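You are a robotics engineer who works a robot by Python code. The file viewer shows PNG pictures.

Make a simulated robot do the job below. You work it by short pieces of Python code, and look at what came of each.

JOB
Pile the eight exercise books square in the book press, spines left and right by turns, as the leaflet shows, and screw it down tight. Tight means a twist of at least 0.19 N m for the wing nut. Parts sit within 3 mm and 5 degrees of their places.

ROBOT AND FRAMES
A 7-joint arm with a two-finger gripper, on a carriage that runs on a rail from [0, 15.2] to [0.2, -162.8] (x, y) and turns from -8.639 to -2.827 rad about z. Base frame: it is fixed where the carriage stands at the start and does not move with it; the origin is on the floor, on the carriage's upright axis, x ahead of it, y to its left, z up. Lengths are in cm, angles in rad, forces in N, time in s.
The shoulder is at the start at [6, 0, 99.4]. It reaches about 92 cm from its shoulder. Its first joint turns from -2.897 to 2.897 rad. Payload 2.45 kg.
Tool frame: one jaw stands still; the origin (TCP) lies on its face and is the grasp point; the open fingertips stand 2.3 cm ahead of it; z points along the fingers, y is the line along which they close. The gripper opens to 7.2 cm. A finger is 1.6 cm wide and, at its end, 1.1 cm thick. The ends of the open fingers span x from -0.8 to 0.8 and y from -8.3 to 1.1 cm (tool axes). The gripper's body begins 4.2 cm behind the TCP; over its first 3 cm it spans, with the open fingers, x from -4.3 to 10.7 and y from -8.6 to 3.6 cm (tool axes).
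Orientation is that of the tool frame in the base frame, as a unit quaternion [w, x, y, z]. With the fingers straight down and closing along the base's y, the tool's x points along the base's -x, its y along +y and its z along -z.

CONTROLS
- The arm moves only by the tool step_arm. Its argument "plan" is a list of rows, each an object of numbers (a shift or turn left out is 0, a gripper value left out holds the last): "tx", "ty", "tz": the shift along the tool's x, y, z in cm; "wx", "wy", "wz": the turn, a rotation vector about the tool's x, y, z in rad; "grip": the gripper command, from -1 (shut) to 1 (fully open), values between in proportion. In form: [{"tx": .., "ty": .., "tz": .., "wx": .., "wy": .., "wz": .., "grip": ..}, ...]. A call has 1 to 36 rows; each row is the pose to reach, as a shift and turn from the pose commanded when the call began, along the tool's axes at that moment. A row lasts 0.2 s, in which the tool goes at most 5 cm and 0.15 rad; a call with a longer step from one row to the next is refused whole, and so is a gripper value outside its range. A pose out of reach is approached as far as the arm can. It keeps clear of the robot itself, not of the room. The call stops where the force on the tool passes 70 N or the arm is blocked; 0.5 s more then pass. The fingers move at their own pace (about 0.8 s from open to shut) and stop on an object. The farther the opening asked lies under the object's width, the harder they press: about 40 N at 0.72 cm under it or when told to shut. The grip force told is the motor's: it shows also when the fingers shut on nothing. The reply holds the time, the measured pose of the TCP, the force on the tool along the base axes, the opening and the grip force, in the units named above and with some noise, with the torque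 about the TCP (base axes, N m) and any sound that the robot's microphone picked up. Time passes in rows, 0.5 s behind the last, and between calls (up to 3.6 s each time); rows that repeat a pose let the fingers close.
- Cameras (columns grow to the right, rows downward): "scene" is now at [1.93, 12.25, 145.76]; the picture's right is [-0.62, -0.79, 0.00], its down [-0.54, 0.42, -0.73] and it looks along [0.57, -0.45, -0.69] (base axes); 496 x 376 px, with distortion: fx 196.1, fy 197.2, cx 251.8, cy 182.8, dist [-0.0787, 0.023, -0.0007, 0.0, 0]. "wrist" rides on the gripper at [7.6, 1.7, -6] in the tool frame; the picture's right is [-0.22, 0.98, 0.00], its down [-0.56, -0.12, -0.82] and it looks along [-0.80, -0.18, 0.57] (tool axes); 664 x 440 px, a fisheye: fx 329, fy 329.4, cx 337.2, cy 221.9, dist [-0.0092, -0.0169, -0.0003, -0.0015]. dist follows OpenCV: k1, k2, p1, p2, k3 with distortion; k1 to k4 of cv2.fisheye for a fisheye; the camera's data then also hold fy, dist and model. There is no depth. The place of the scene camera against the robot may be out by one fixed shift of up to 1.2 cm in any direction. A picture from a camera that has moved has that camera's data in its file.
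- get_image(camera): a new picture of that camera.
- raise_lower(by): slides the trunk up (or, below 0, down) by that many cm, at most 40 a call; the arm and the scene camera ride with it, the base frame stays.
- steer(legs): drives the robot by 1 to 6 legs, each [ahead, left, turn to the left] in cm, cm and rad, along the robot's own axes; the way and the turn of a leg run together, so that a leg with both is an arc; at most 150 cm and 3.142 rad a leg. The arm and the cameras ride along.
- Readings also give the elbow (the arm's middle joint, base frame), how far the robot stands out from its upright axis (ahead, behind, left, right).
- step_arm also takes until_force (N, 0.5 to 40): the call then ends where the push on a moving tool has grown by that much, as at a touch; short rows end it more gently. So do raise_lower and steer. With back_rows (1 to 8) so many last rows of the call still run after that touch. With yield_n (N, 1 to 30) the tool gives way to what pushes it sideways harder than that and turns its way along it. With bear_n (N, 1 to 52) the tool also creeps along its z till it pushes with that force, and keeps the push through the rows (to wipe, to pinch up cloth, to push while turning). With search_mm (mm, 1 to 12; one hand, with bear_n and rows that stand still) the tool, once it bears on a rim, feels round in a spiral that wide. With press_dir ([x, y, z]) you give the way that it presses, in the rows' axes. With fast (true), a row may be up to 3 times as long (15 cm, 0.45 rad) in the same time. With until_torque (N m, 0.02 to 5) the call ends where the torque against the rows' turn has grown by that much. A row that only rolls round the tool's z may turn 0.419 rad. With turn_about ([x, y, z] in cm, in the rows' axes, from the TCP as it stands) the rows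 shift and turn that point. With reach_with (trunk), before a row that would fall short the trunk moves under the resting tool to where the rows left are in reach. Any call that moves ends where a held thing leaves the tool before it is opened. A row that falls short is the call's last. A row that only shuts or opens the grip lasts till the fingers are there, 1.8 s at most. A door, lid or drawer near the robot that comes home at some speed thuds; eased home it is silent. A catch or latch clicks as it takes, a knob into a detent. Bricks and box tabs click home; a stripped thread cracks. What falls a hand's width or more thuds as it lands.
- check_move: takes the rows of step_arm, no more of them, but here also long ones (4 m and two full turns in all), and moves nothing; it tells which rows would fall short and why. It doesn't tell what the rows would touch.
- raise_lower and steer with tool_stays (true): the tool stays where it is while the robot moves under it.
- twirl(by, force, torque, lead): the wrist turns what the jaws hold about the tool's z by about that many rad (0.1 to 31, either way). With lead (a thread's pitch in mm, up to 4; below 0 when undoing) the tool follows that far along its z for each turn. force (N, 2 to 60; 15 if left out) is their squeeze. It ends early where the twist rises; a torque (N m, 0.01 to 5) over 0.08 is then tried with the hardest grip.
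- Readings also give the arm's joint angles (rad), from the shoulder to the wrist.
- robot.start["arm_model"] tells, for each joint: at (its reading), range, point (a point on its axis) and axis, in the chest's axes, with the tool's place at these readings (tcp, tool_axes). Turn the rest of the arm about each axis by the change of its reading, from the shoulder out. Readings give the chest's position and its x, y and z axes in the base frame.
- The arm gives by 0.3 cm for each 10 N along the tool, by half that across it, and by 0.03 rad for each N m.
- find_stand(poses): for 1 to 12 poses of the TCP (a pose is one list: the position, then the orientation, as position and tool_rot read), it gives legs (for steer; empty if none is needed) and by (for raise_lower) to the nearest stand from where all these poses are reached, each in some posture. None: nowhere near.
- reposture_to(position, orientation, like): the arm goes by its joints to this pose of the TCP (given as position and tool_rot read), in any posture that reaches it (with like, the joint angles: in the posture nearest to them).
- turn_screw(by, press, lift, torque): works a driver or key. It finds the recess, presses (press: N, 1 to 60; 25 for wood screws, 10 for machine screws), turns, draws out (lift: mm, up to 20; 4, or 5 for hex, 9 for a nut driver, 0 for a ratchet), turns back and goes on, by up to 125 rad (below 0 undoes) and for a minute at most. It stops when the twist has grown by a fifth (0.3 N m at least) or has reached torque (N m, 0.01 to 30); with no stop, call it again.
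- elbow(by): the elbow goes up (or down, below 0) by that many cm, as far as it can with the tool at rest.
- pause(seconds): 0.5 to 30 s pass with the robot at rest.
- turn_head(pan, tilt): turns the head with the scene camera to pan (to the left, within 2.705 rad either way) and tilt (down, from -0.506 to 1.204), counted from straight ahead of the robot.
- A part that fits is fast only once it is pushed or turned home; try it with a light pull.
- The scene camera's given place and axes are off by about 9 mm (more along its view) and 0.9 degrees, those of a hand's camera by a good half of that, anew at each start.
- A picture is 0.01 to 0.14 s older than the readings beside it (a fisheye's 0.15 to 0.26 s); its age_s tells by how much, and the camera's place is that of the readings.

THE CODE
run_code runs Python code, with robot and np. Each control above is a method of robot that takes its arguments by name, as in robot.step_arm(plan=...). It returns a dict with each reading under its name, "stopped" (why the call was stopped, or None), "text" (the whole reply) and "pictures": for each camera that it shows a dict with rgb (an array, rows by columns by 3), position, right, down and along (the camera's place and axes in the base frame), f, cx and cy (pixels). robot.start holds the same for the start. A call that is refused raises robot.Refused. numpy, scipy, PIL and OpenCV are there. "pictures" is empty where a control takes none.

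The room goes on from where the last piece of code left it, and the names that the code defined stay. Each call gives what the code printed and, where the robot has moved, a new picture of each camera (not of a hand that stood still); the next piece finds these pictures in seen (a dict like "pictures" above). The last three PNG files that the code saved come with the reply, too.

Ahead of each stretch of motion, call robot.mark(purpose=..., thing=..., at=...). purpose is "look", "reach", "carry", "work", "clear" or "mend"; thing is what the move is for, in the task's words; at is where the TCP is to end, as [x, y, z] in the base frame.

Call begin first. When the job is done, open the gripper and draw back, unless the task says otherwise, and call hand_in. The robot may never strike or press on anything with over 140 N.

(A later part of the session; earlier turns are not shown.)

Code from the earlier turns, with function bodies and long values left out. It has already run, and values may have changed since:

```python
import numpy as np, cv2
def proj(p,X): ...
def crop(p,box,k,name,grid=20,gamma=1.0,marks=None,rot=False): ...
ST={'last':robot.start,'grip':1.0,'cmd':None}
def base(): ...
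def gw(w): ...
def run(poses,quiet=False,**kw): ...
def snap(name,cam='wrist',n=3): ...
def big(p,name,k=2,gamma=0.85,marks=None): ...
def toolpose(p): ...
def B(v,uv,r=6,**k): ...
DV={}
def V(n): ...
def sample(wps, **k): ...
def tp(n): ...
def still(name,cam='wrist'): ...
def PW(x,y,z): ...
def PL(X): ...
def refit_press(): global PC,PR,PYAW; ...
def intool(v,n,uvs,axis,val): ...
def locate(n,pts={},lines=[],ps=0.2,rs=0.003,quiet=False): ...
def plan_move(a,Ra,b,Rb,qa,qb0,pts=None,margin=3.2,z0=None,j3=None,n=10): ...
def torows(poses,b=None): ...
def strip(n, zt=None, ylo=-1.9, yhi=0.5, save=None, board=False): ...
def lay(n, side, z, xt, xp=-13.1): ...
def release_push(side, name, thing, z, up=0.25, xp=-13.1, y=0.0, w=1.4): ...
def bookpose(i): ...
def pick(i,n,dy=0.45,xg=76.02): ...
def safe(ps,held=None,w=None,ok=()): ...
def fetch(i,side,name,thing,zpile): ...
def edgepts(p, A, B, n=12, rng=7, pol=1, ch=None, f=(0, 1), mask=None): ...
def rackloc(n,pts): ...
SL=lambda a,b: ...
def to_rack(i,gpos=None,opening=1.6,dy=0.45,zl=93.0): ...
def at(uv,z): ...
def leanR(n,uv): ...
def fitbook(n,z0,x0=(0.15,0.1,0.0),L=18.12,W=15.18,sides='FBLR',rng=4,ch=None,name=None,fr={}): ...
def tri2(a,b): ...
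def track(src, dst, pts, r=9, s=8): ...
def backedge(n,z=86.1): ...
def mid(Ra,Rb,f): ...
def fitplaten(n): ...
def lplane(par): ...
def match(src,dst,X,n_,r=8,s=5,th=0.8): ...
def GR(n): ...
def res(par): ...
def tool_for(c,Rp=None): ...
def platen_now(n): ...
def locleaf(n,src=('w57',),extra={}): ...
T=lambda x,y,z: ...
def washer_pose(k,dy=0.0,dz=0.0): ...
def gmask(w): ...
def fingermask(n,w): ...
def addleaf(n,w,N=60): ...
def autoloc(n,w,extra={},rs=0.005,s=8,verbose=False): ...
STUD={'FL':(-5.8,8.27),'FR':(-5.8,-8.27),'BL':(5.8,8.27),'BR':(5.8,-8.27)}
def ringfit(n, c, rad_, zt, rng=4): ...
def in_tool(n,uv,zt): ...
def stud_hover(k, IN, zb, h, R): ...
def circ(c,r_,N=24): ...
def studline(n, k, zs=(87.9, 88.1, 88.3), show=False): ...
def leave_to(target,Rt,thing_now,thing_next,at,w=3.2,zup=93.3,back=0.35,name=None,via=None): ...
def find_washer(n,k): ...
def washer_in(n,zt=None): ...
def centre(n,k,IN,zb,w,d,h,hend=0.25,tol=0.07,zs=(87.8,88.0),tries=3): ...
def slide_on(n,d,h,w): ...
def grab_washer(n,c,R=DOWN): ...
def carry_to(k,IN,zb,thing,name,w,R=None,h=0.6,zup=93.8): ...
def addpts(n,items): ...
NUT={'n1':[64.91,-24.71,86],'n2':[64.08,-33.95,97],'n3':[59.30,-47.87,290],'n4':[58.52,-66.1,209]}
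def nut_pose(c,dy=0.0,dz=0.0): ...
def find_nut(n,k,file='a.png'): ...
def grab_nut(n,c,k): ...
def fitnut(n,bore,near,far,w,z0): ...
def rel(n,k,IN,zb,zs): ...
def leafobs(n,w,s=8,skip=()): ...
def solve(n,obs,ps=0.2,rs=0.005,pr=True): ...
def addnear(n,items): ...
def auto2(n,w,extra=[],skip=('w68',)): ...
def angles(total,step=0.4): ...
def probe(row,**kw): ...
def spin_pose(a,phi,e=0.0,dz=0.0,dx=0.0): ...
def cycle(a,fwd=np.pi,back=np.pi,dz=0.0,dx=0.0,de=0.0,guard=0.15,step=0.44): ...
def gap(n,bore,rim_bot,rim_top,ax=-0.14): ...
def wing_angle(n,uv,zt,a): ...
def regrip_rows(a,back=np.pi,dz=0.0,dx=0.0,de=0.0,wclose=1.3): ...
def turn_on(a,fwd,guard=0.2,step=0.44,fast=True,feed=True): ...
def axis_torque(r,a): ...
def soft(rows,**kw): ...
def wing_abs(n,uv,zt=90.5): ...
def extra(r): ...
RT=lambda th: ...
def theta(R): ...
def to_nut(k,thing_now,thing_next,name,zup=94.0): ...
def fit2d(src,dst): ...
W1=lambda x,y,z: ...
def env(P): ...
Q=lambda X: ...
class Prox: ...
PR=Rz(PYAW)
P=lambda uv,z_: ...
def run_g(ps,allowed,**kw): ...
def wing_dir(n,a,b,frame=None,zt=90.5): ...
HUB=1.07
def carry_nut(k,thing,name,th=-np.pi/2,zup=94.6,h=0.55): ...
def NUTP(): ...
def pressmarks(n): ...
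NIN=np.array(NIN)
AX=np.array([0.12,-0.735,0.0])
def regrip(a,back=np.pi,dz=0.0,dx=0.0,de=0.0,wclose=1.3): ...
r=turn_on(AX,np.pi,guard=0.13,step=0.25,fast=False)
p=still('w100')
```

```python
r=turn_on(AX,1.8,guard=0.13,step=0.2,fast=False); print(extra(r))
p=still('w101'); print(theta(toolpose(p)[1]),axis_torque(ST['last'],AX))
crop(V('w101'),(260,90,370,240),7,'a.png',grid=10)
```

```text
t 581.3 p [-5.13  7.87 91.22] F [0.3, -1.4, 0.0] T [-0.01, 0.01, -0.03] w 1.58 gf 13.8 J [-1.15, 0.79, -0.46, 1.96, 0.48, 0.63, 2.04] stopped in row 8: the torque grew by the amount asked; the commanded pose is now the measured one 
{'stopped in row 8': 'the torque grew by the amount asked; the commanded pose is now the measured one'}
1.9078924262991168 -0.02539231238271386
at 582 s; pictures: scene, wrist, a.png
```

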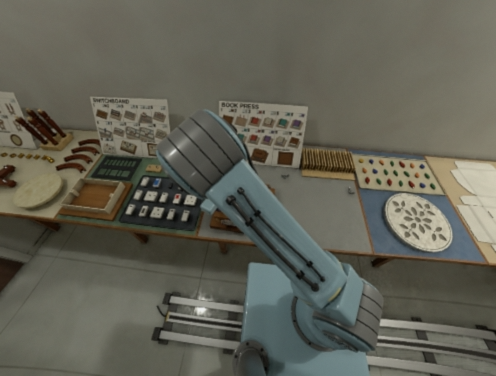

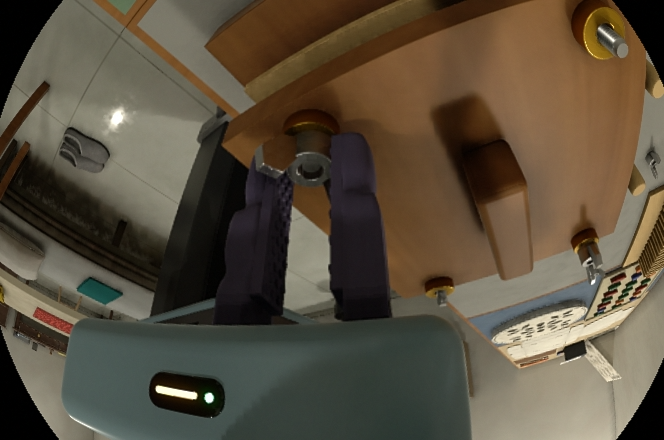

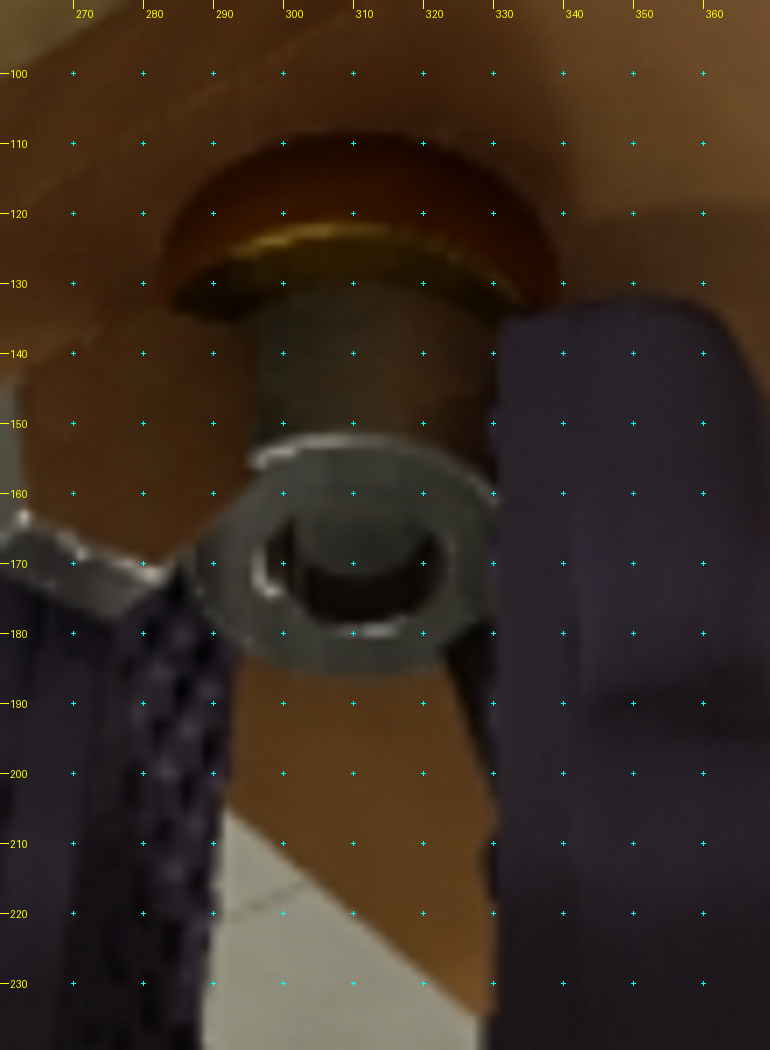

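```python
r=soft([{'grip':-1.0}]*3)
for i in range(6):
    if axis_torque(r,AX)>0.22: break
    r=soft([spin_pose(AX,0.025),spin_pose(AX,0.05)])
p=still('w102'); r=ST['last']; print(theta(toolpose(p)[1]),axis_torque(r,AX),r['text'])
crop(V('w102'),(250,90,370,240),7,'a.png',grid=10)
```

```text
t 583.3 p [-5.15  7.88 91.22] th 1.908 F [0.5, 0.9, 2.2] T [-0.02, -0.05, 0.05] axis 0.044 w 1.54 gf 39.9  []
t 583.9 p [-5.16  7.85 91.22] th 1.939 F [-1.0, 2.5, 3.1] T [0.01, -0.03, 0.25] axis 0.261 w 1.54 gf 39.8  []
1.9401486232916474 0.2632615532736007 t: 584.4
position: [38.58, -8.1, 91.22]
tool_rot: [0.003, 0.84, 0.543, 0.0]
wrist_force: [-0.5, 3.0, 2.5]
mean force: [-0.55, 2.5, 3.07]
ft_torque: [-0.03, 0.02, 0.25]
gripper_width: 1.54
gripper_force: 39.7
joint angles: [-1.154, 0.796, -0.471, 1.957, 0.496, 0.634, 2.065]
elbow: [19.87, -14.56, 135.48]
trunk travel left (down, up): [-57.7, 1.3]
robot x, y, heading: [-0.13, -43.02, 0.01]
stands out: [46.3, 22.8, 79.1, 141.0]
chest position: [0.01, -42.76, 109.4]
chest axes: [[1.0, 0.0064, 0.0001], [-0.0064, 1.0, -0.0001], [-0.0001, 0.0001, 1.0]]
head pan, tilt: [0.099, 0.951]
at 584 s; pictures: scene, wrist, a.png
```

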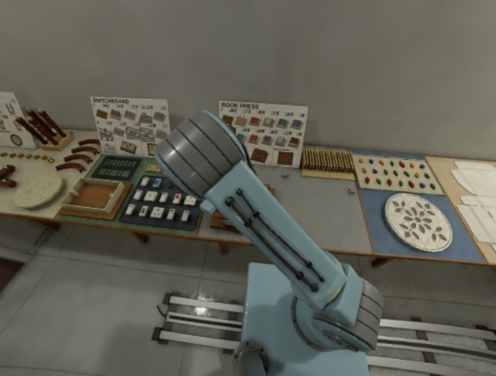

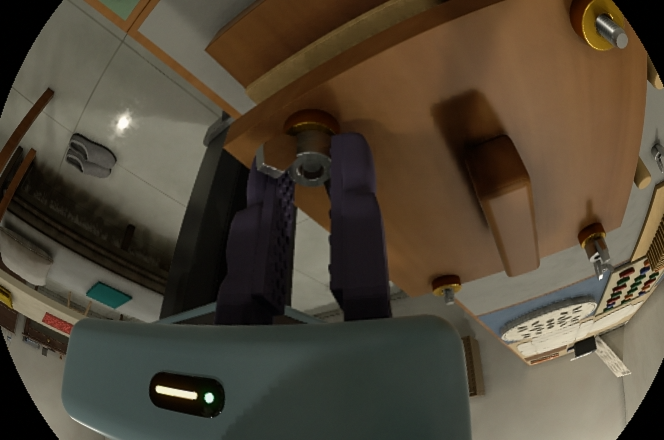

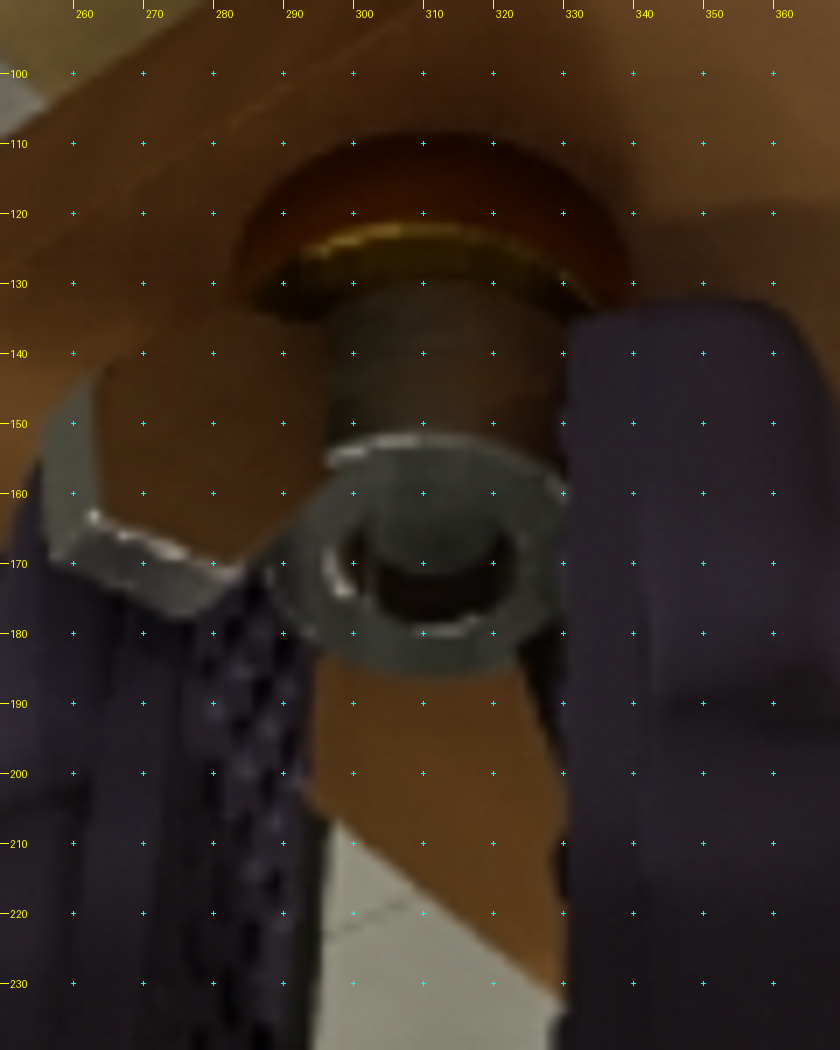

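```python
r=soft([spin_pose(AX,0.012)]*2)
T=[axis_torque(r,AX)]
for i in range(2):
    r=robot.pause(seconds=0.5); ST['last']=r; T.append(axis_torque(r,AX))
print(np.round(T,3),extra(r))
ONSTUD=['BR','FL']
for k in ('n2','n4'):
    g,R=nut_pose(NUT[k]); print(k,g.round(2),theta(R))
```

```text
t 584.9 p [-5.17  7.83 91.22] th 1.961 F [-0.5, 0.2, 2.5] T [-0.02, 0.0, 0.26] axis 0.259 w 1.54 gf 39.5  []
[0.259 0.259 0.261] {}
n2 [ 64.83 -33.86  80.58] 1.3968537820516784
n4 [ 58.15 -65.44  80.58] -0.5579149801819707
at 586 s; pictures: scene, wrist
```

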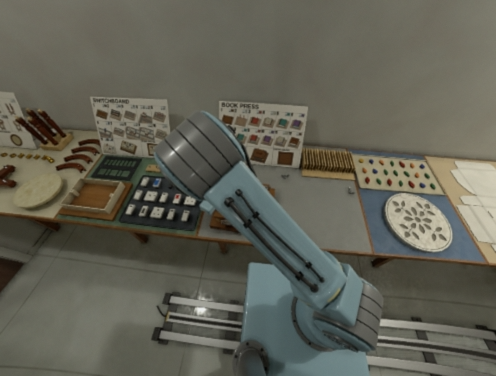

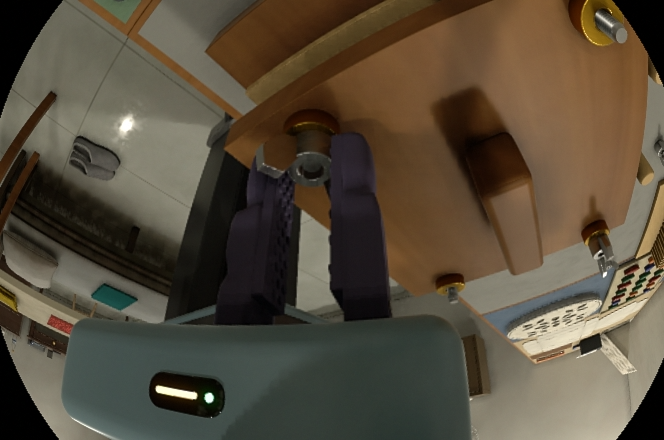

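```python
def to_nut2(k,thing_now,thing_next,name,zup=94.0,f=0.62,dry=False):
    ST['cmd']=None; b,Rb=base(); yv=Rb[:,1]; hp,Rn=nut_pose(NUT[k],0.6,4.2); t0,t1=theta(Rb),theta(Rn); G=gw(2.9)
    m=b+(hp-b)*f; m[2]=zup+0.4
    wp=[(b+0.45*yv+[0,0,0.4],Rb,G,0.6),(np.r_[(b+0.45*yv)[:2],zup+0.3],Rb,G,2.0),(m,RT(t0+0.65*(t1-t0)),G,4.3),(hp+[0,0,2.5],Rn,G,4.0),(hp,Rn,G,1.5)]
    g0=ST['grip']; ST['grip']=G
    try: ps=[(p_,R_,G) for p_,R_,_ in sample(wp,w=0.25,ease=1)]
    finally: ST['grip']=g0
    k0=[i for i,q in enumerate(ps) if q[0][2]>zup-0.8][0]
    safe(ps[max(k0-2,0):],None,2.9,ok=())
    rr=robot.check_move(plan=torows(ps[:36])); assert 'every row' in rr['text'],rr['text']
    if dry:
        for q in ps: print(PL(q[0]).round(2),round(theta(q[1]),2),round(q[2],2))
        return
    robot.mark(purpose='clear',thing=thing_now,at=[float(b[0]),float(b[1]),zup])
    r=robot.step_arm(plan=[{'grip':G}]); ST['last']=r; ST['grip']=G; print('opened',r['gripper_width'],r['gripper_force'],r['wrist_force'],r['ft_torque'],extra(r))
    assert r['gripper_width']>2.7
    robot.mark(purpose='reach',thing=thing_next,at=nut_pose(NUT[k])[0].tolist())
    r=run_g(ps,[2.9],fast=True); print(extra(r)); return still(name)
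to_nut2('n2','second wing nut','third wing nut','w103',dry=True)
```

```text
15 rows; clearances {('fing', 'fitted'): (1.3, 2), ('fing', 'handle'): (1.77, 3)}
[-4.98  7.76 91.4 ] 1.96 -0.19
[-4.76  7.67 92.42] 1.96 -0.19
[-4.32  7.29 94.03] 1.95 -0.19
[-1.69  4.99 94.32] 1.89 -0.19
[ 1.39  2.3  94.34] 1.83 -0.19
[ 4.46 -0.38 94.35] 1.76 -0.19
[ 7.53 -3.06 94.37] 1.7 -0.19
[10.61 -5.74 94.39] 1.63 -0.19
[13.45 -8.2  93.62] 1.57 -0.19
[ 16.01 -10.41  91.92] 1.53 -0.19
[ 18.58 -12.62  90.21] 1.48 -0.19
[ 21.15 -14.83  88.5 ] 1.43 -0.19
[ 22.89 -16.34  86.88] 1.4 -0.19
[ 22.98 -16.42  85.46] 1.4 -0.19
[ 22.98 -16.42  84.78] 1.4 -0.19
at 586 s; pictures: scene, wrist
```

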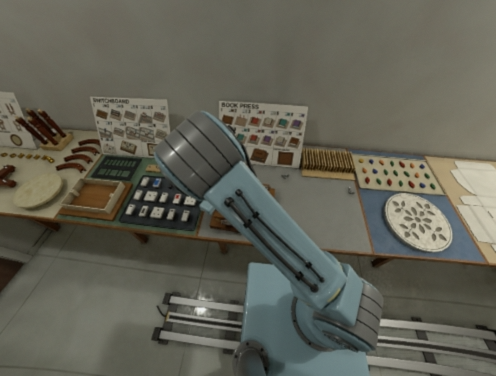

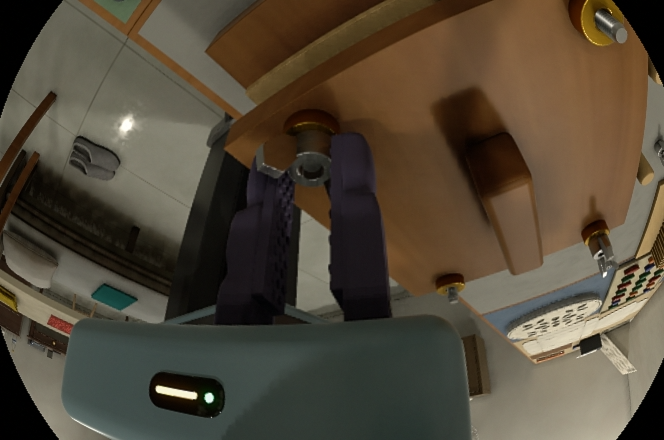

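```python
def to_nut2(k,thing_now,thing_next,name,zup=94.0,f=0.62,dry=False):
    ST['cmd']=None; b,Rb=base(); yv=Rb[:,1]; hp,Rn=nut_pose(NUT[k],0.6,4.2); t0,t1=theta(Rb),theta(Rn); G=gw(2.9)
    m=b+(hp-b)*f; m[2]=zup+0.5
    u=b+0.5*yv; dirn=(m-u); dirn[2]=0; dirn/=np.linalg.norm(dirn)
    pre=[(u+[0,0,0.25],Rb,G),(u+[0,0,1.3],Rb,G),(np.r_[u[:2],zup-0.5],Rb,G),(np.r_[(u+0.4*dirn)[:2],zup+0.4],Rb,G)]
    wp=[(m,RT(t0+0.65*(t1-t0)),G,4.3),(hp+[0,0,2.5],Rn,G,4.0),(hp,Rn,G,1.5)]
    g0=ST['grip']; ST['grip']=G; ST['cmd']=(pre[-1][0],Rb)
    try: ps=pre+[(p_,R_,G) for p_,R_,_ in sample(wp,w=0.25,ease=1)]
    finally: ST['grip']=g0; ST['cmd']=None
    safe(ps[1:],None,2.9,ok=())
    rr=robot.check_move(plan=torows(ps[:36])); assert 'every row' in rr['text'],rr['text']
    if dry:
        for q in ps: print(PL(q[0]).round(2),round(theta(q[1]),2),round(q[2],2))
        return
    robot.mark(purpose='clear',thing=thing_now,at=[float(b[0]),float(b[1]),zup])
    r=robot.step_arm(plan=[{'grip':G}]); ST['last']=r; ST['grip']=G; print('opened',r['gripper_width'],r['gripper_force'],r['wrist_force'],r['ft_torque'],extra(r))
    assert r['gripper_width']>2.7
    robot.mark(purpose='reach',thing=thing_next,at=nut_pose(NUT[k])[0].tolist())
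    r=run_g(ps,[2.9],fast=True); print(extra(r)); return still(name)
to_nut2('n2','second wing nut','third wing nut','w103',dry=True)
```

```text
15 rows; clearances {('fing', 'fitted'): (1.29, 8), ('fing', 'handle'): (1.88, 5)}
[-4.71  7.64 91.47] 1.96 -0.19
[-4.71  7.64 92.52] 1.96 -0.19
[-4.71  7.64 93.5 ] 1.96 -0.19
[-4.41  7.38 94.4 ] 1.96 -0.19
[-2.84  6.01 94.41] 1.93 -0.19
[ 0.33  3.24 94.43] 1.86 -0.19
[ 3.51  0.46 94.45] 1.79 -0.19
[ 6.69 -2.32 94.47] 1.72 -0.19
[ 9.87 -5.1  94.49] 1.65 -0.19
[12.9  -7.73 93.99] 1.58 -0.19
[ 15.58 -10.04  92.28] 1.53 -0.19
[ 18.23 -12.32  90.49] 1.48 -0.19
[ 20.88 -14.6   88.7 ] 1.44 -0.19
[ 22.84 -16.3   86.99] 1.4 -0.19
[ 22.98 -16.42  85.5 ] 1.4 -0.19
[ 22.98 -16.42  84.78] 1.4 -0.19
at 586 s; pictures: scene, wrist
```

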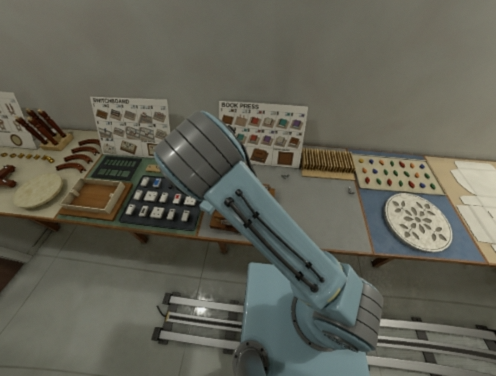

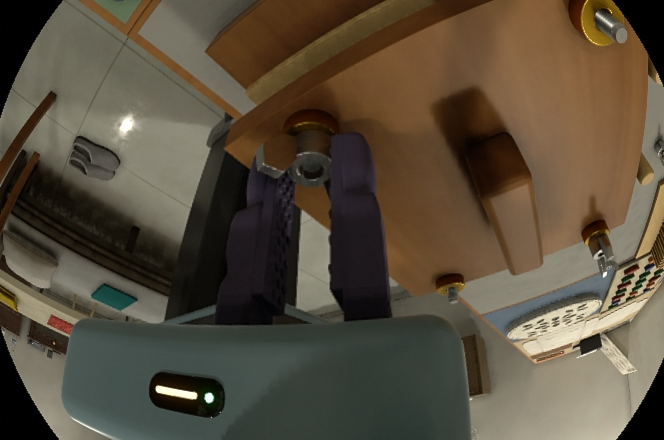

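```python
p=to_nut2('n2','second wing nut','third wing nut','w103')
print(ST['last']['position'],ST['last']['gripper_width'],ST['last']['ft_torque'])
c2=find_nut('w103','n2')
```

```text
15 rows; clearances {('fing', 'fitted'): (1.29, 8), ('fing', 'handle'): (1.88, 5)}
opened 2.93 0.0 [2.0, 0.2, 0.3] [-0.02, -0.02, 0.0] {}
t 590.1 p [65.53, -33.6, 84.81] q [-0.001, 0.662, 0.749, -0.002] F [0.4, -0.1, -0.1] T [0.01, -0.04, -0.03] w 2.93 gf 0.0 J [-0.31  1.08 -0.29  1.42  0.18  0.82  1.1 ]
  >> joints allow a turn about the tool's z of: [2.793, -4.887]
{}
[65.5, -33.59, 84.82] 2.93 [-0.01, 0.0, 0.0]
n2 seen at [ 64.24 -34.16  79.1 ] model [ 64.08 -33.95  79.1 ] (np.float64(305.54), np.float64(112.57))
at 591 s; pictures: scene, wrist, a.png
```

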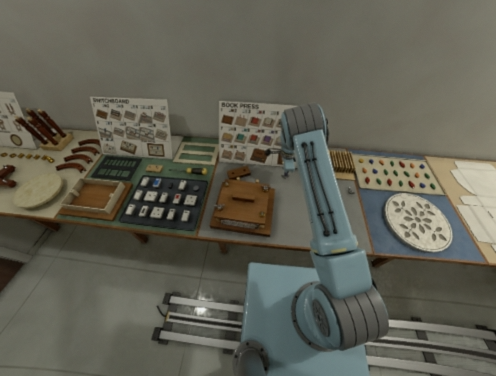

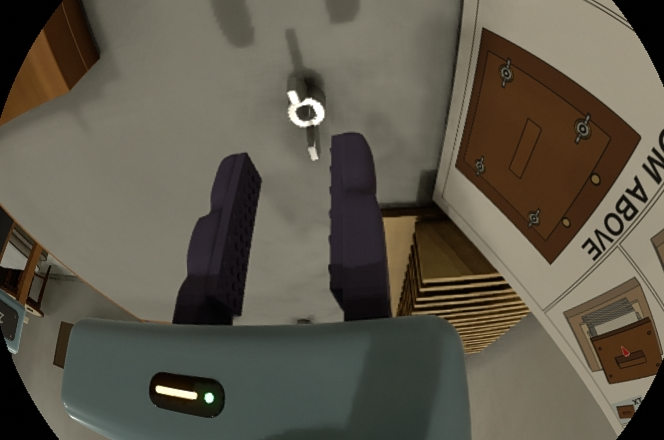

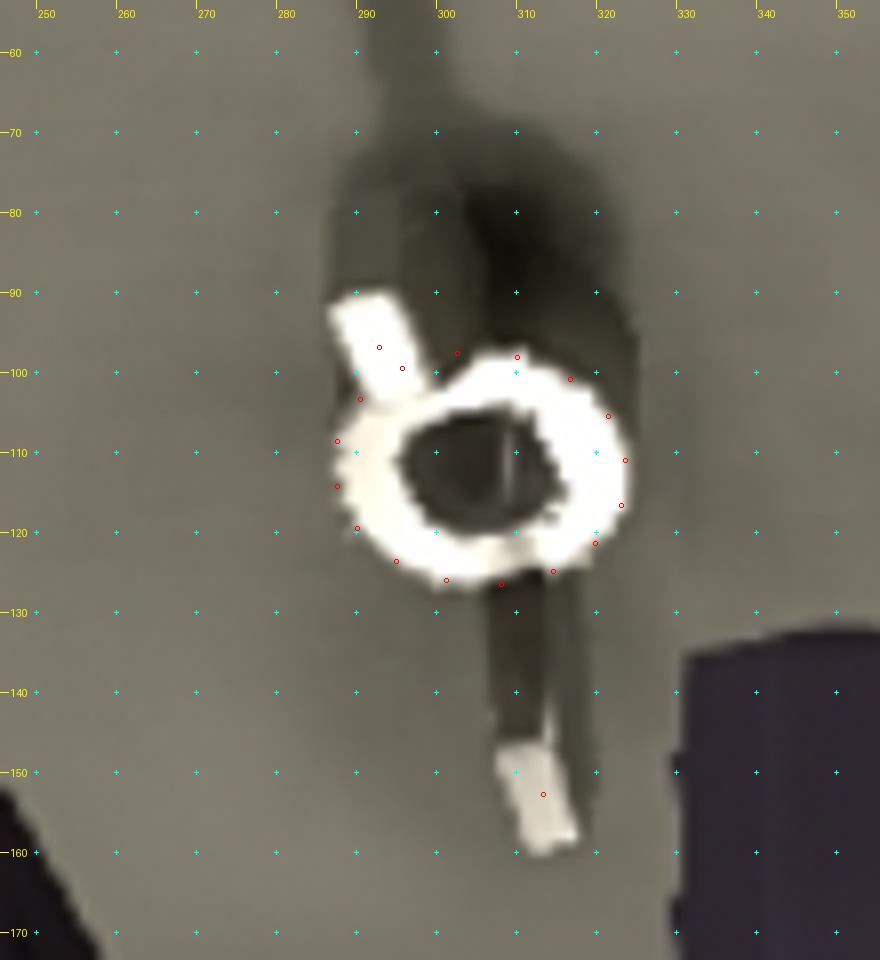

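```python
g,R=nut_pose([c2[0],c2[1],NUT['n2'][2]]); g[2]=80.55; yv=R[:,1]
ONTABLE=['n4']
try:
    safe([(g+0.6*yv+[0,0,z_],R,gw(2.9)) for z_ in (4,4,3,2,1,0)],None,2.9,ok=('table',))
except AssertionError as e: print(e)
```

```text
6 rows; clearances {('fing', 'table'): (0.25, 5)}
(('fing', 'table'), 0.25, 5)
at 591 s; pictures: none, as the robot has not moved
```

```python
ST['grip']=gw(2.9)
r=grab_nut('w103',c2,'n2'); print(extra(r))
crop(V('w103g'),(270,110,360,245),7,'a.png',grid=10)
```

```text
t 593.3 p [64.81, -34.18, 80.55] q [0.002, 0.662, 0.75, 0.001] F [0.1, -0.5, 0.7] T [0.0, 0.01, 0.01] w 1.58 gf 40.2 J [-0.29  1.14 -0.26  1.43  0.23  0.72  1.1 ]
  >> mean force: [0.02, -0.02, -0.13]
  >> joints allow a turn about the tool's z of: [2.618, -4.887]
[ 64.906 -34.335  80.388] [64.81, -34.18, 80.55]
{}
at 594 s; pictures: scene, wrist, a.png
```

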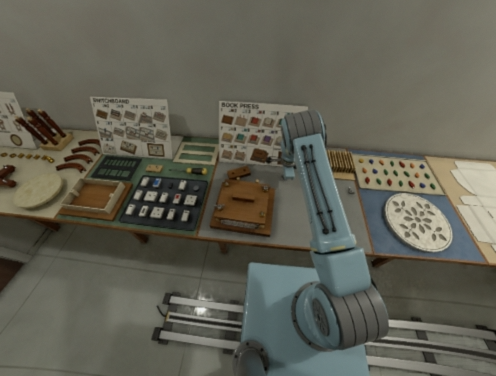

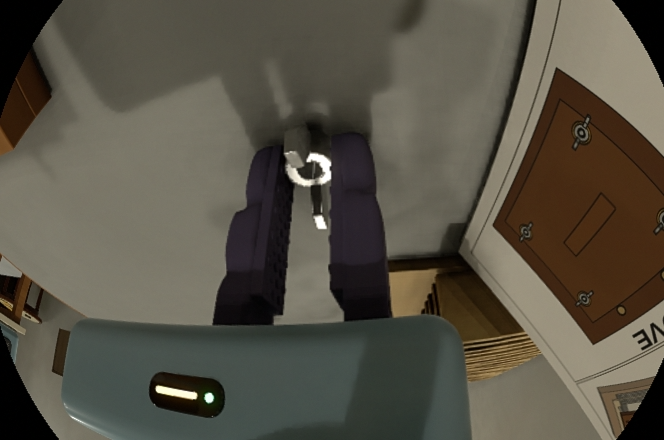

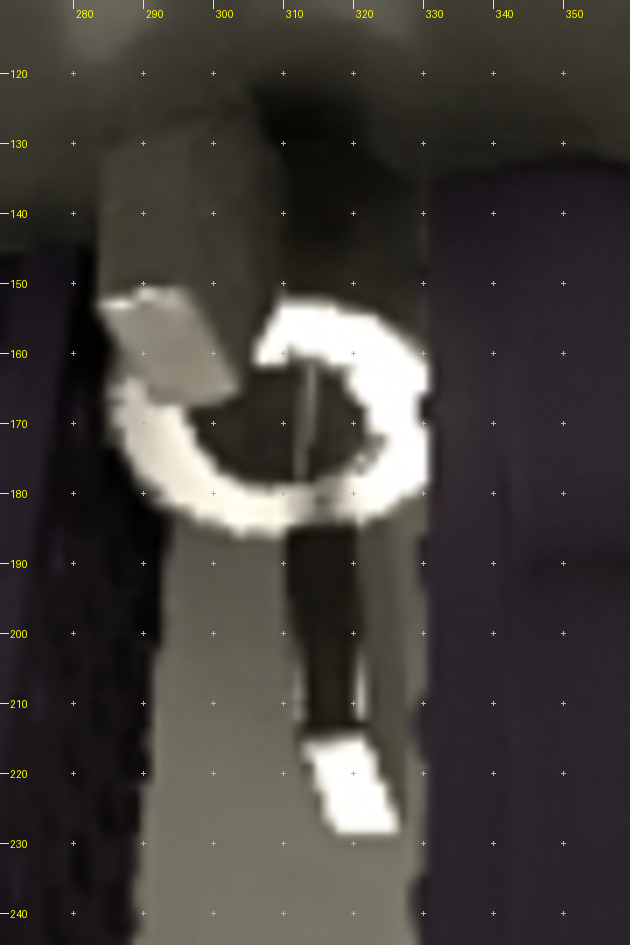

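```python
NIN2=NIN.copy()
q=fitnut('w103g',(309.8,169.6),(293.3,159.3),(319.7,221.8),1.52,1.43)
q2=fitnut('w95',(310.3,170.5),(293.3,160.5),(319.7,222.7),1.52,1.41)
NIN=np.array(q)
def carry_plan(k,th=-np.pi/2,zup=94.6,h=0.55):
    ST['cmd']=None; b,Rb=base(); t0=theta(Rb); R=RT(th); hv=stud_hover(k,NIN,NIN[2]+HUB,h,R); Lb=PL(b); L=PL(hv)
    fs=np.linspace(0,1,50); Ls=Lb+fs[:,None]*(L-Lb); out=(np.abs(Ls[:,1])>14.5)|(Ls[:,0]>15.5); f=max(fs[out].max(),0.15) if out.any() else 0.15
    m=b+(hv-b)*f; m[2]=zup-1.0
    dirn=(hv-m); dirn[2]=0; dn=np.linalg.norm(dirn); m2=hv-dirn/dn*min(2.0,dn*0.4); m2[2]=zup
    ft=min(0.6,f*0.9+0.05)
    wp=[(b+[0,0,3.5],Rb,-1.0,1.6),(m,RT(t0+ft*(th-t0)),-1.0,4.0),(m2,R,-1.0,3.5),(hv+[0,0,0.5],R,-1.0,1.0),(hv,R,-1.0,0.5)]
    ps=sample(wp,w=0.22,ease=1)
    for q in ps: print(PL(q[0]).round(2),round(theta(q[1]),2),round(q[2],2))
    safe(ps[1:-4],NUTP(),1.56)
    rr=robot.check_move(plan=torows(ps[:36])); print(rr['text'])
    return ps
ps=carry_plan('BL')
```

```text
nut in hand [ 0.155 -0.746  1.437  0.014  0.004] res [-0.5  1.2  0.1 -0.6  0.1 -0.5  0.5  0.1  0.4]
nut in hand [ 0.132 -0.746  1.414  0.013  0.004] res [-1.1  1.3  0.3 -0.6  0.5 -0.6  0.5  0.1  0.4]
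[ 22.38 -16.84  81.3 ] 1.39 -1.0
[ 22.38 -16.84  82.84] 1.39 -1.0
[ 22.06 -16.37  84.43] 1.34 -1.0
[ 20.91 -14.7   86.14] 1.14 -1.0
[ 19.71 -12.94  87.85] 0.92 -1.0
[ 18.5  -11.18  89.57] 0.71 -1.0
[17.29 -9.42 91.28] 0.5 -1.0
[16.09 -7.67 92.97] 0.29 -1.0
[14.93 -5.98 93.68] 0.07 -1.0
[13.8  -4.33 93.8 ] -0.14 -1.0
[12.67 -2.68 93.92] -0.35 -1.0
[11.54 -1.03 94.03] -0.56 -1.0
[10.41  0.61 94.15] -0.78 -1.0
[ 9.28  2.26 94.27] -0.99 -1.0
[ 8.15  3.91 94.39] -1.2 -1.0
[ 7.02  5.56 94.51] -1.41 -1.0
[ 6.1   6.89 94.41] -1.56 -1.0
[ 5.66  7.54 93.82] -1.57 -1.0
[ 5.24  8.15 93.2 ] -1.57 -1.0
[ 5.05  8.43 92.65] -1.57 -1.0
[ 5.05  8.43 92.42] -1.57 -1.0
16 rows; clearances {('hand', 'fitted'): (0.76, 2)}
Traceback (most recent call last):
  File "code209", line 17, in <module>
    ps=carry_plan('BL')
  File "code209", line 14, in carry_plan
    safe(ps[1:-4],NUTP(),1.56)
    ~~~~^^^^^^^^^^^^^^^^^^^^^^
  File "code56", line 27, in safe
    for k,(m,j) in res.items(): assert m>1.0 or k in ok,(k,m,j)
                                       ^^^^^^^^^^^^^^^^
AssertionError: (('hand', 'fitted'), 0.76, 2)
at 594 s; pictures: none, as the robot has not moved
```

```python
def carry_plan(k,th=-np.pi/2,zup=94.6,h=0.55,lift=7.0):
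    ST['cmd']=None; b,Rb=base(); t0=theta(Rb); R=RT(th); hv=stud_hover(k,NIN,NIN[2]+HUB,h,R); Lb=PL(b); L=PL(hv)
    fs=np.linspace(0,1,50); Ls=Lb+fs[:,None]*(L-Lb); out=(np.abs(Ls[:,1])>14.5)|(Ls[:,0]>15.5); f=max(fs[out].max(),0.15) if out.any() else 0.15
    m=b+(hv-b)*f; m[2]=zup-0.6
    dirn=(hv-m); dirn[2]=0; dn=np.linalg.norm(dirn); m2=hv-dirn/dn*min(1.5,dn*0.4); m2[2]=zup
    ft=min(0.6,f*0.9+0.05)
    wp=[(b+[0,0,2.0],Rb,-1.0,1.6),(b+[0,0,lift]+dirn/dn*0.8,RT(t0+0.03*(th-t0)),-1.0,3.0),(m,RT(t0+ft*(th-t0)),-1.0,4.0),(m2,R,-1.0,3.5),(hv+[0,0,0.5],R,-1.0,1.0),(hv,R,-1.0,0.5)]
    ps=sample(wp,w=0.25,ease=1)
    for q in ps: print(PL(q[0]).round(2),round(theta(q[1]),2),round(q[2],2))
    safe(ps[1:-4],NUTP(),1.56)
    rr=robot.check_move(plan=torows(ps[:36])); print(rr['text'])
    return ps,hv
ps,hv=carry_plan('BL')
```

```text
[ 22.38 -16.84  81.33] 1.39 -1.0
[ 22.31 -16.74  83.26] 1.38 -1.0
[ 22.06 -16.37  86.11] 1.33 -1.0
[ 21.22 -15.14  88.28] 1.18 -1.0
[ 19.81 -13.09  89.74] 0.93 -1.0
[ 18.4  -11.03  91.19] 0.69 -1.0
[16.99 -8.98 92.64] 0.44 -1.0
[15.59 -6.94 93.86] 0.2 -1.0
[14.24 -4.96 94.09] -0.05 -1.0
[12.89 -3.   94.17] -0.3 -1.0
[11.54 -1.03 94.25] -0.54 -1.0
[10.19  0.93 94.34] -0.79 -1.0
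[ 8.85  2.9  94.42] -1.03 -1.0
[ 7.5   4.86 94.5 ] -1.28 -1.0
[ 6.21  6.74 94.54] -1.51 -1.0
[ 5.6   7.63 94.  ] -1.57 -1.0
[ 5.23  8.17 93.27] -1.57 -1.0
[ 5.05  8.43 92.66] -1.57 -1.0
[ 5.05  8.43 92.42] -1.57 -1.0
14 rows; clearances {}
every row is in reach
at 594 s; pictures: scene, wrist
```

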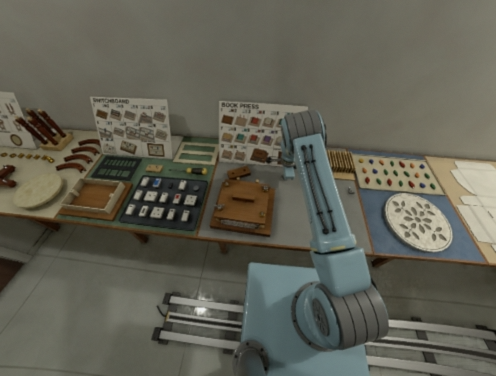

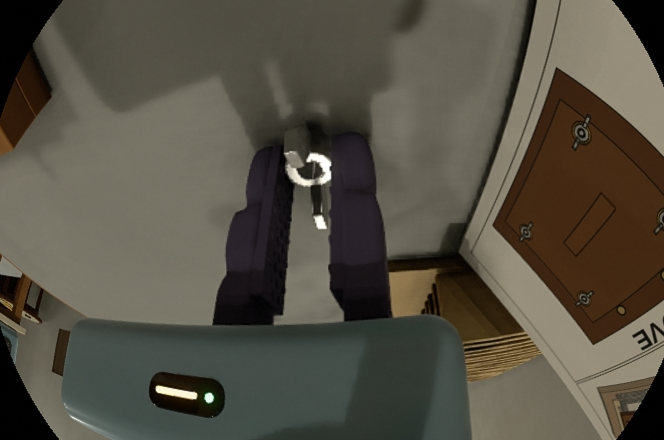

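```python
robot.mark(purpose='carry',thing='third wing nut',at=(hv-[0,0,1.0]).tolist())
r=run_g(ps,[0.0],fast=True); print(extra(r)); p=still('w104')
v=V('w104'); c=PW(*STUD['BL'],0)
mk=pressmarks('w104'); print(mk.round(1))
big(v,'a.png',k=2,marks=mk)
crop(v,(275,75,355,185),10,'b.png',grid=10,marks=proj(v,np.vstack([circ(c+[0,0,88.25],0.4,16),circ(c+[0,0,88.25],1.1,24)])))
```

```text
t 598.0 p [49.05, -7.93, 92.44] q [-0.002, -0.686, 0.727, 0.0] F [-0.3, 0.8, -0.8] T [0.0, 0.01, -0.04] w 1.58 gf 40.3 J [-0.42  0.87  0.39  1.66 -0.67  0.83 -0.69]
  >> joints allow a turn about the tool's z of: [5.934, -2.618]
{}
[[ 598.9  110.8]
 [ 503.   -98.6]
 [ 317.   137.4]
 [ 205.8 -157.4]
 [ 136.7 -149.1]
 [ 249.1  119.7]
 [ 504.6 -146.6]
 [ 569.5   81.6]
 [ 529.   -90.4]
 [ 618.2  112.2]
 [ 139.9 -140.6]
 [ 259.   150. ]]
at 599 s; pictures: scene, wrist, a.png, b.png
```

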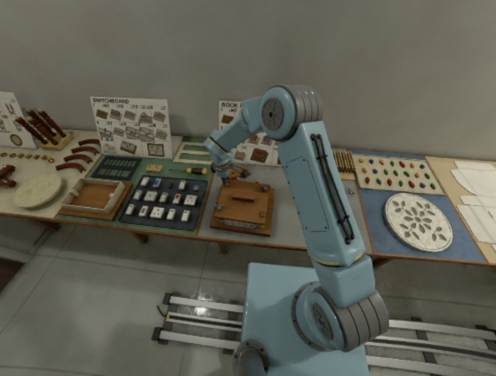

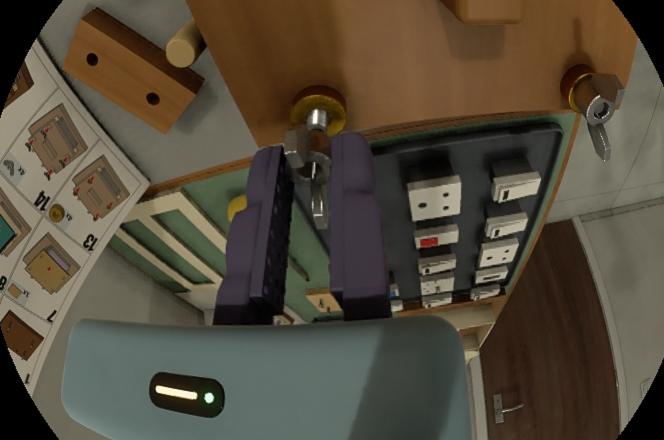

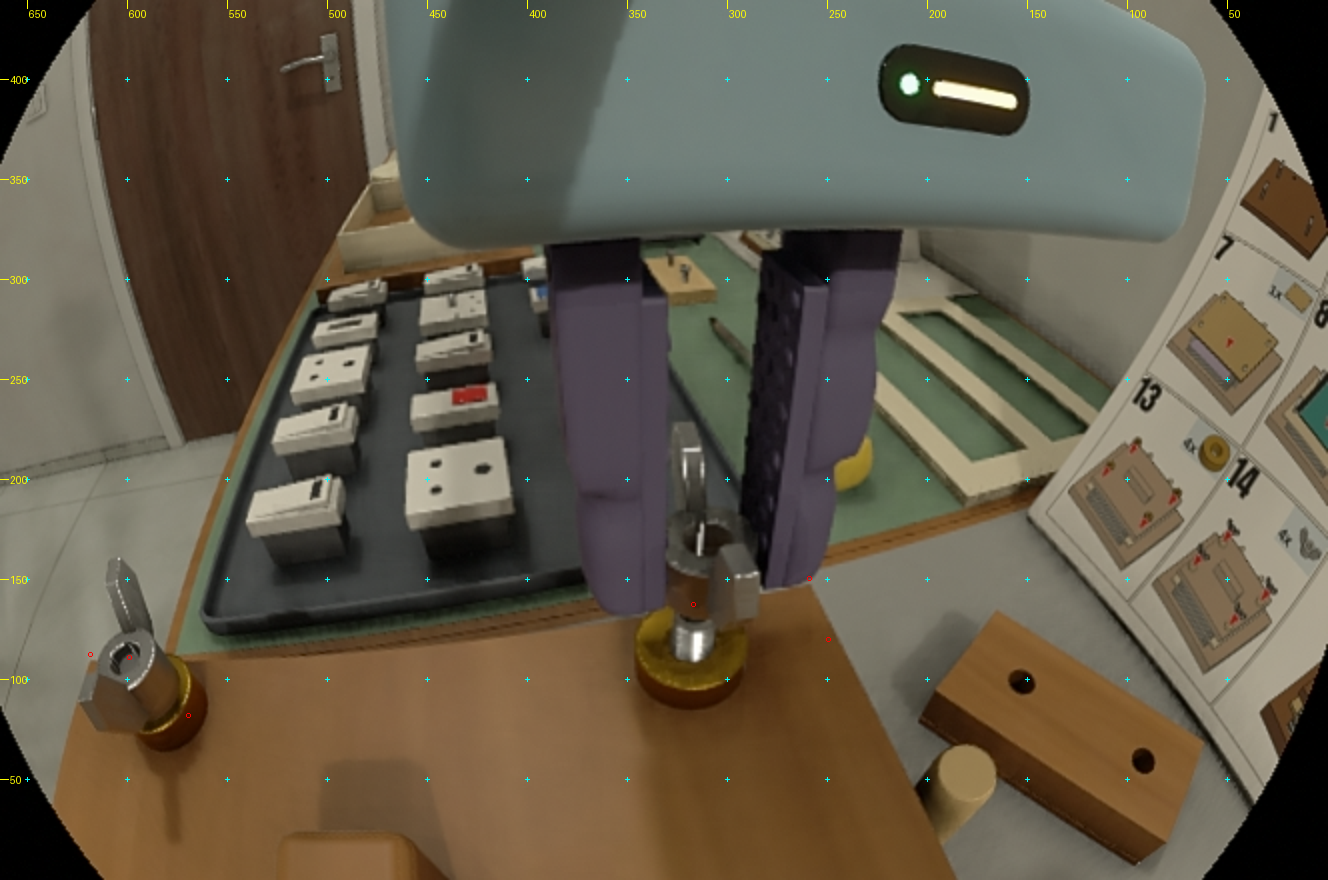

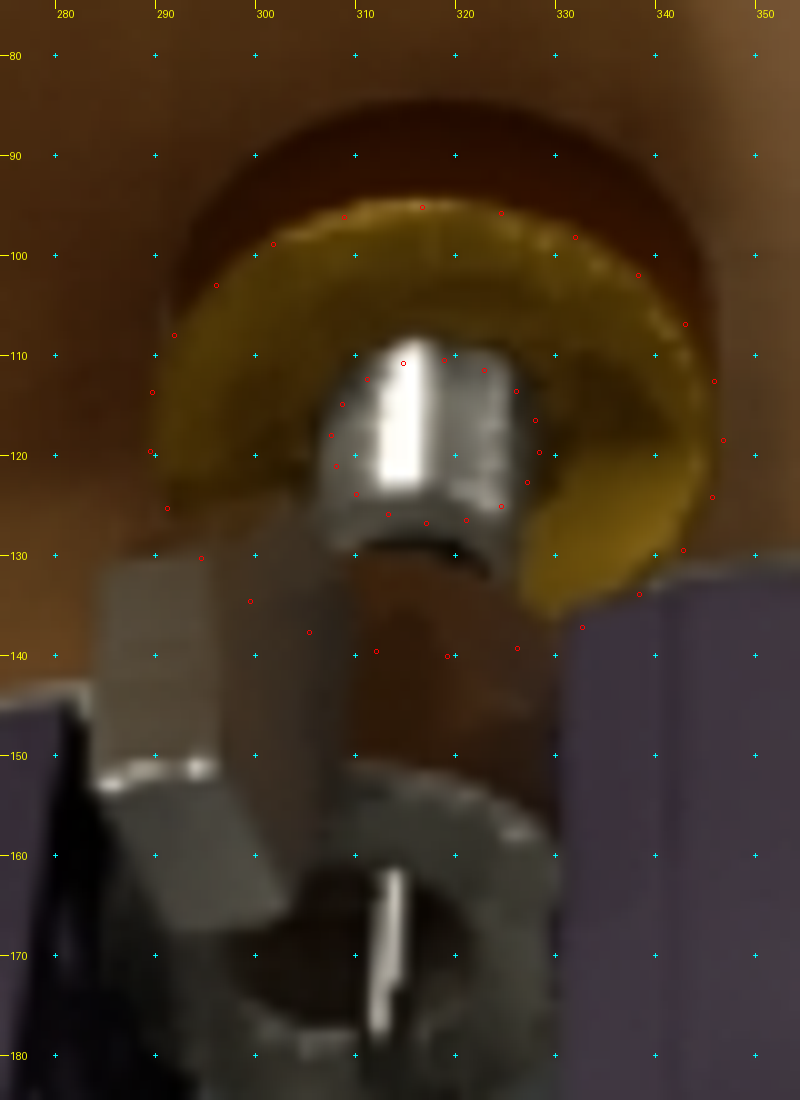

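```python
u=B('w104',(601,110),r=8); print(u)
solve('w104',[(PW(*STUD['FL'],89.49),(601,110.3),0.95),(PW(*STUD['BL'],88.25),(317.3,116.6),0.6)])
v=V('w104')
crop(v,(565,70,635,140),12,'a.png',grid=10,marks=proj(v,np.vstack([circ(PW(*STUD['FL'],89.49),0.775,16),circ(PW(*STUD['FL'],89.49),0.42,12)])))
d,h=rel('w104','BL',NIN,NIN[2]+HUB,(88.35,88.55))
print(ST['last']['position'],tp('w104')[0])
```

```text
(np.float64(602.87), np.float64(111.02))
w104 tool press [ 5.285  8.628 92.325] shift [0.   0.1  0.01] [ 0.6  0.4 -0.8] far n 0 rms 0.00 near [[-0.1, 0.1], [0.0, -0.0]]
stud BL lateral 0.010 width 0.82
needed shift (press axes) [-0.233 -0.189  0.   ] height over stud top 0.46 lean mrad [-2.7 -2.7]
[49.06, -7.95, 92.44] [49.054 -7.858 92.325]
at 599 s; pictures: a.png
```

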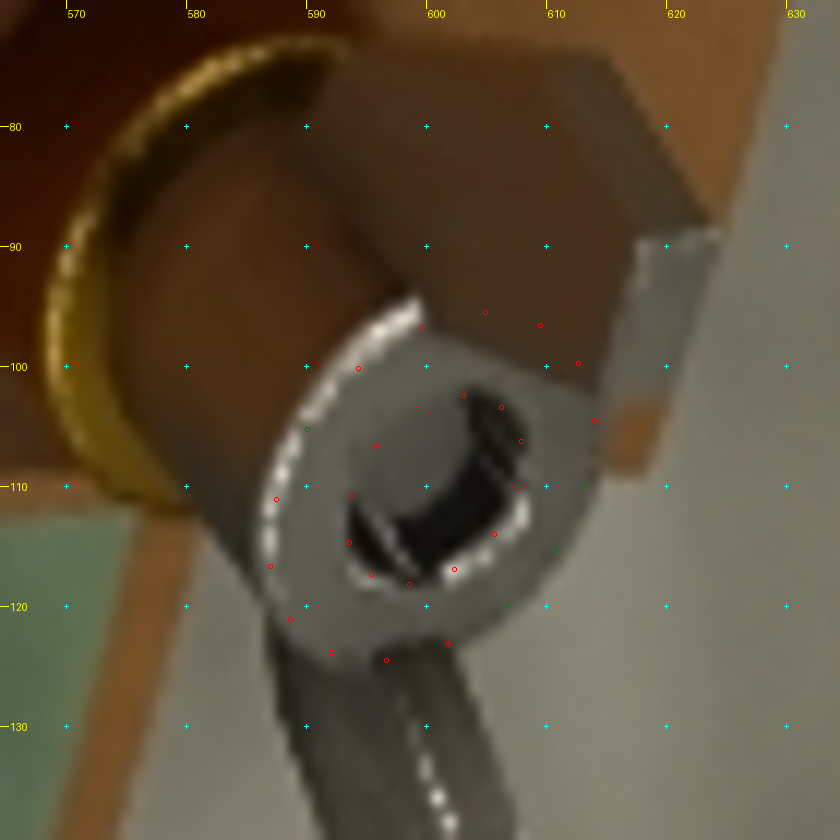

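```python
ST['cmd']=None; b,Rb=base(); d=PR@np.array([-0.245,-0.21,0]); e=b+d+[0,0,-0.27]
r=run([(b+0.7*(e-b),Rb,-1.0),(e,Rb,-1.0)])
p=still('w105'); DV['w105']=DV['w104'].copy(); v=V('w105')
crop(v,(275,75,355,185),10,'a.png',grid=10,marks=proj(v,np.vstack([circ(c+[0,0,88.25],0.4,16),circ(c+[0,0,88.25],1.1,24)])))
crop(v,(565,80,635,150),12,'b.png',grid=10,marks=proj(v,np.vstack([circ(PW(*STUD['FL'],89.49),0.775,16),circ(PW(*STUD['FL'],89.49),0.42,12)])))
print(proj(v,np.array([PW(*STUD['FL'],89.49),PW(*STUD['BL'],88.25)])))
```

```text
t 599.2 p [48.77, -8.25, 92.11] q [-0.001, -0.686, 0.727, 0.0] F [-0.5, -0.3, -0.3] T [-0.01, 0.02, 0.03] w 1.58 gf 39.7 J [-0.42  0.87  0.38  1.67 -0.67  0.81 -0.68]
  >> joints allow a turn about the tool's z of: [5.934, -2.618]
[[600.494 119.294]
 [315.948 126.672]]
at 600 s; pictures: scene, wrist, a.png, b.png
```

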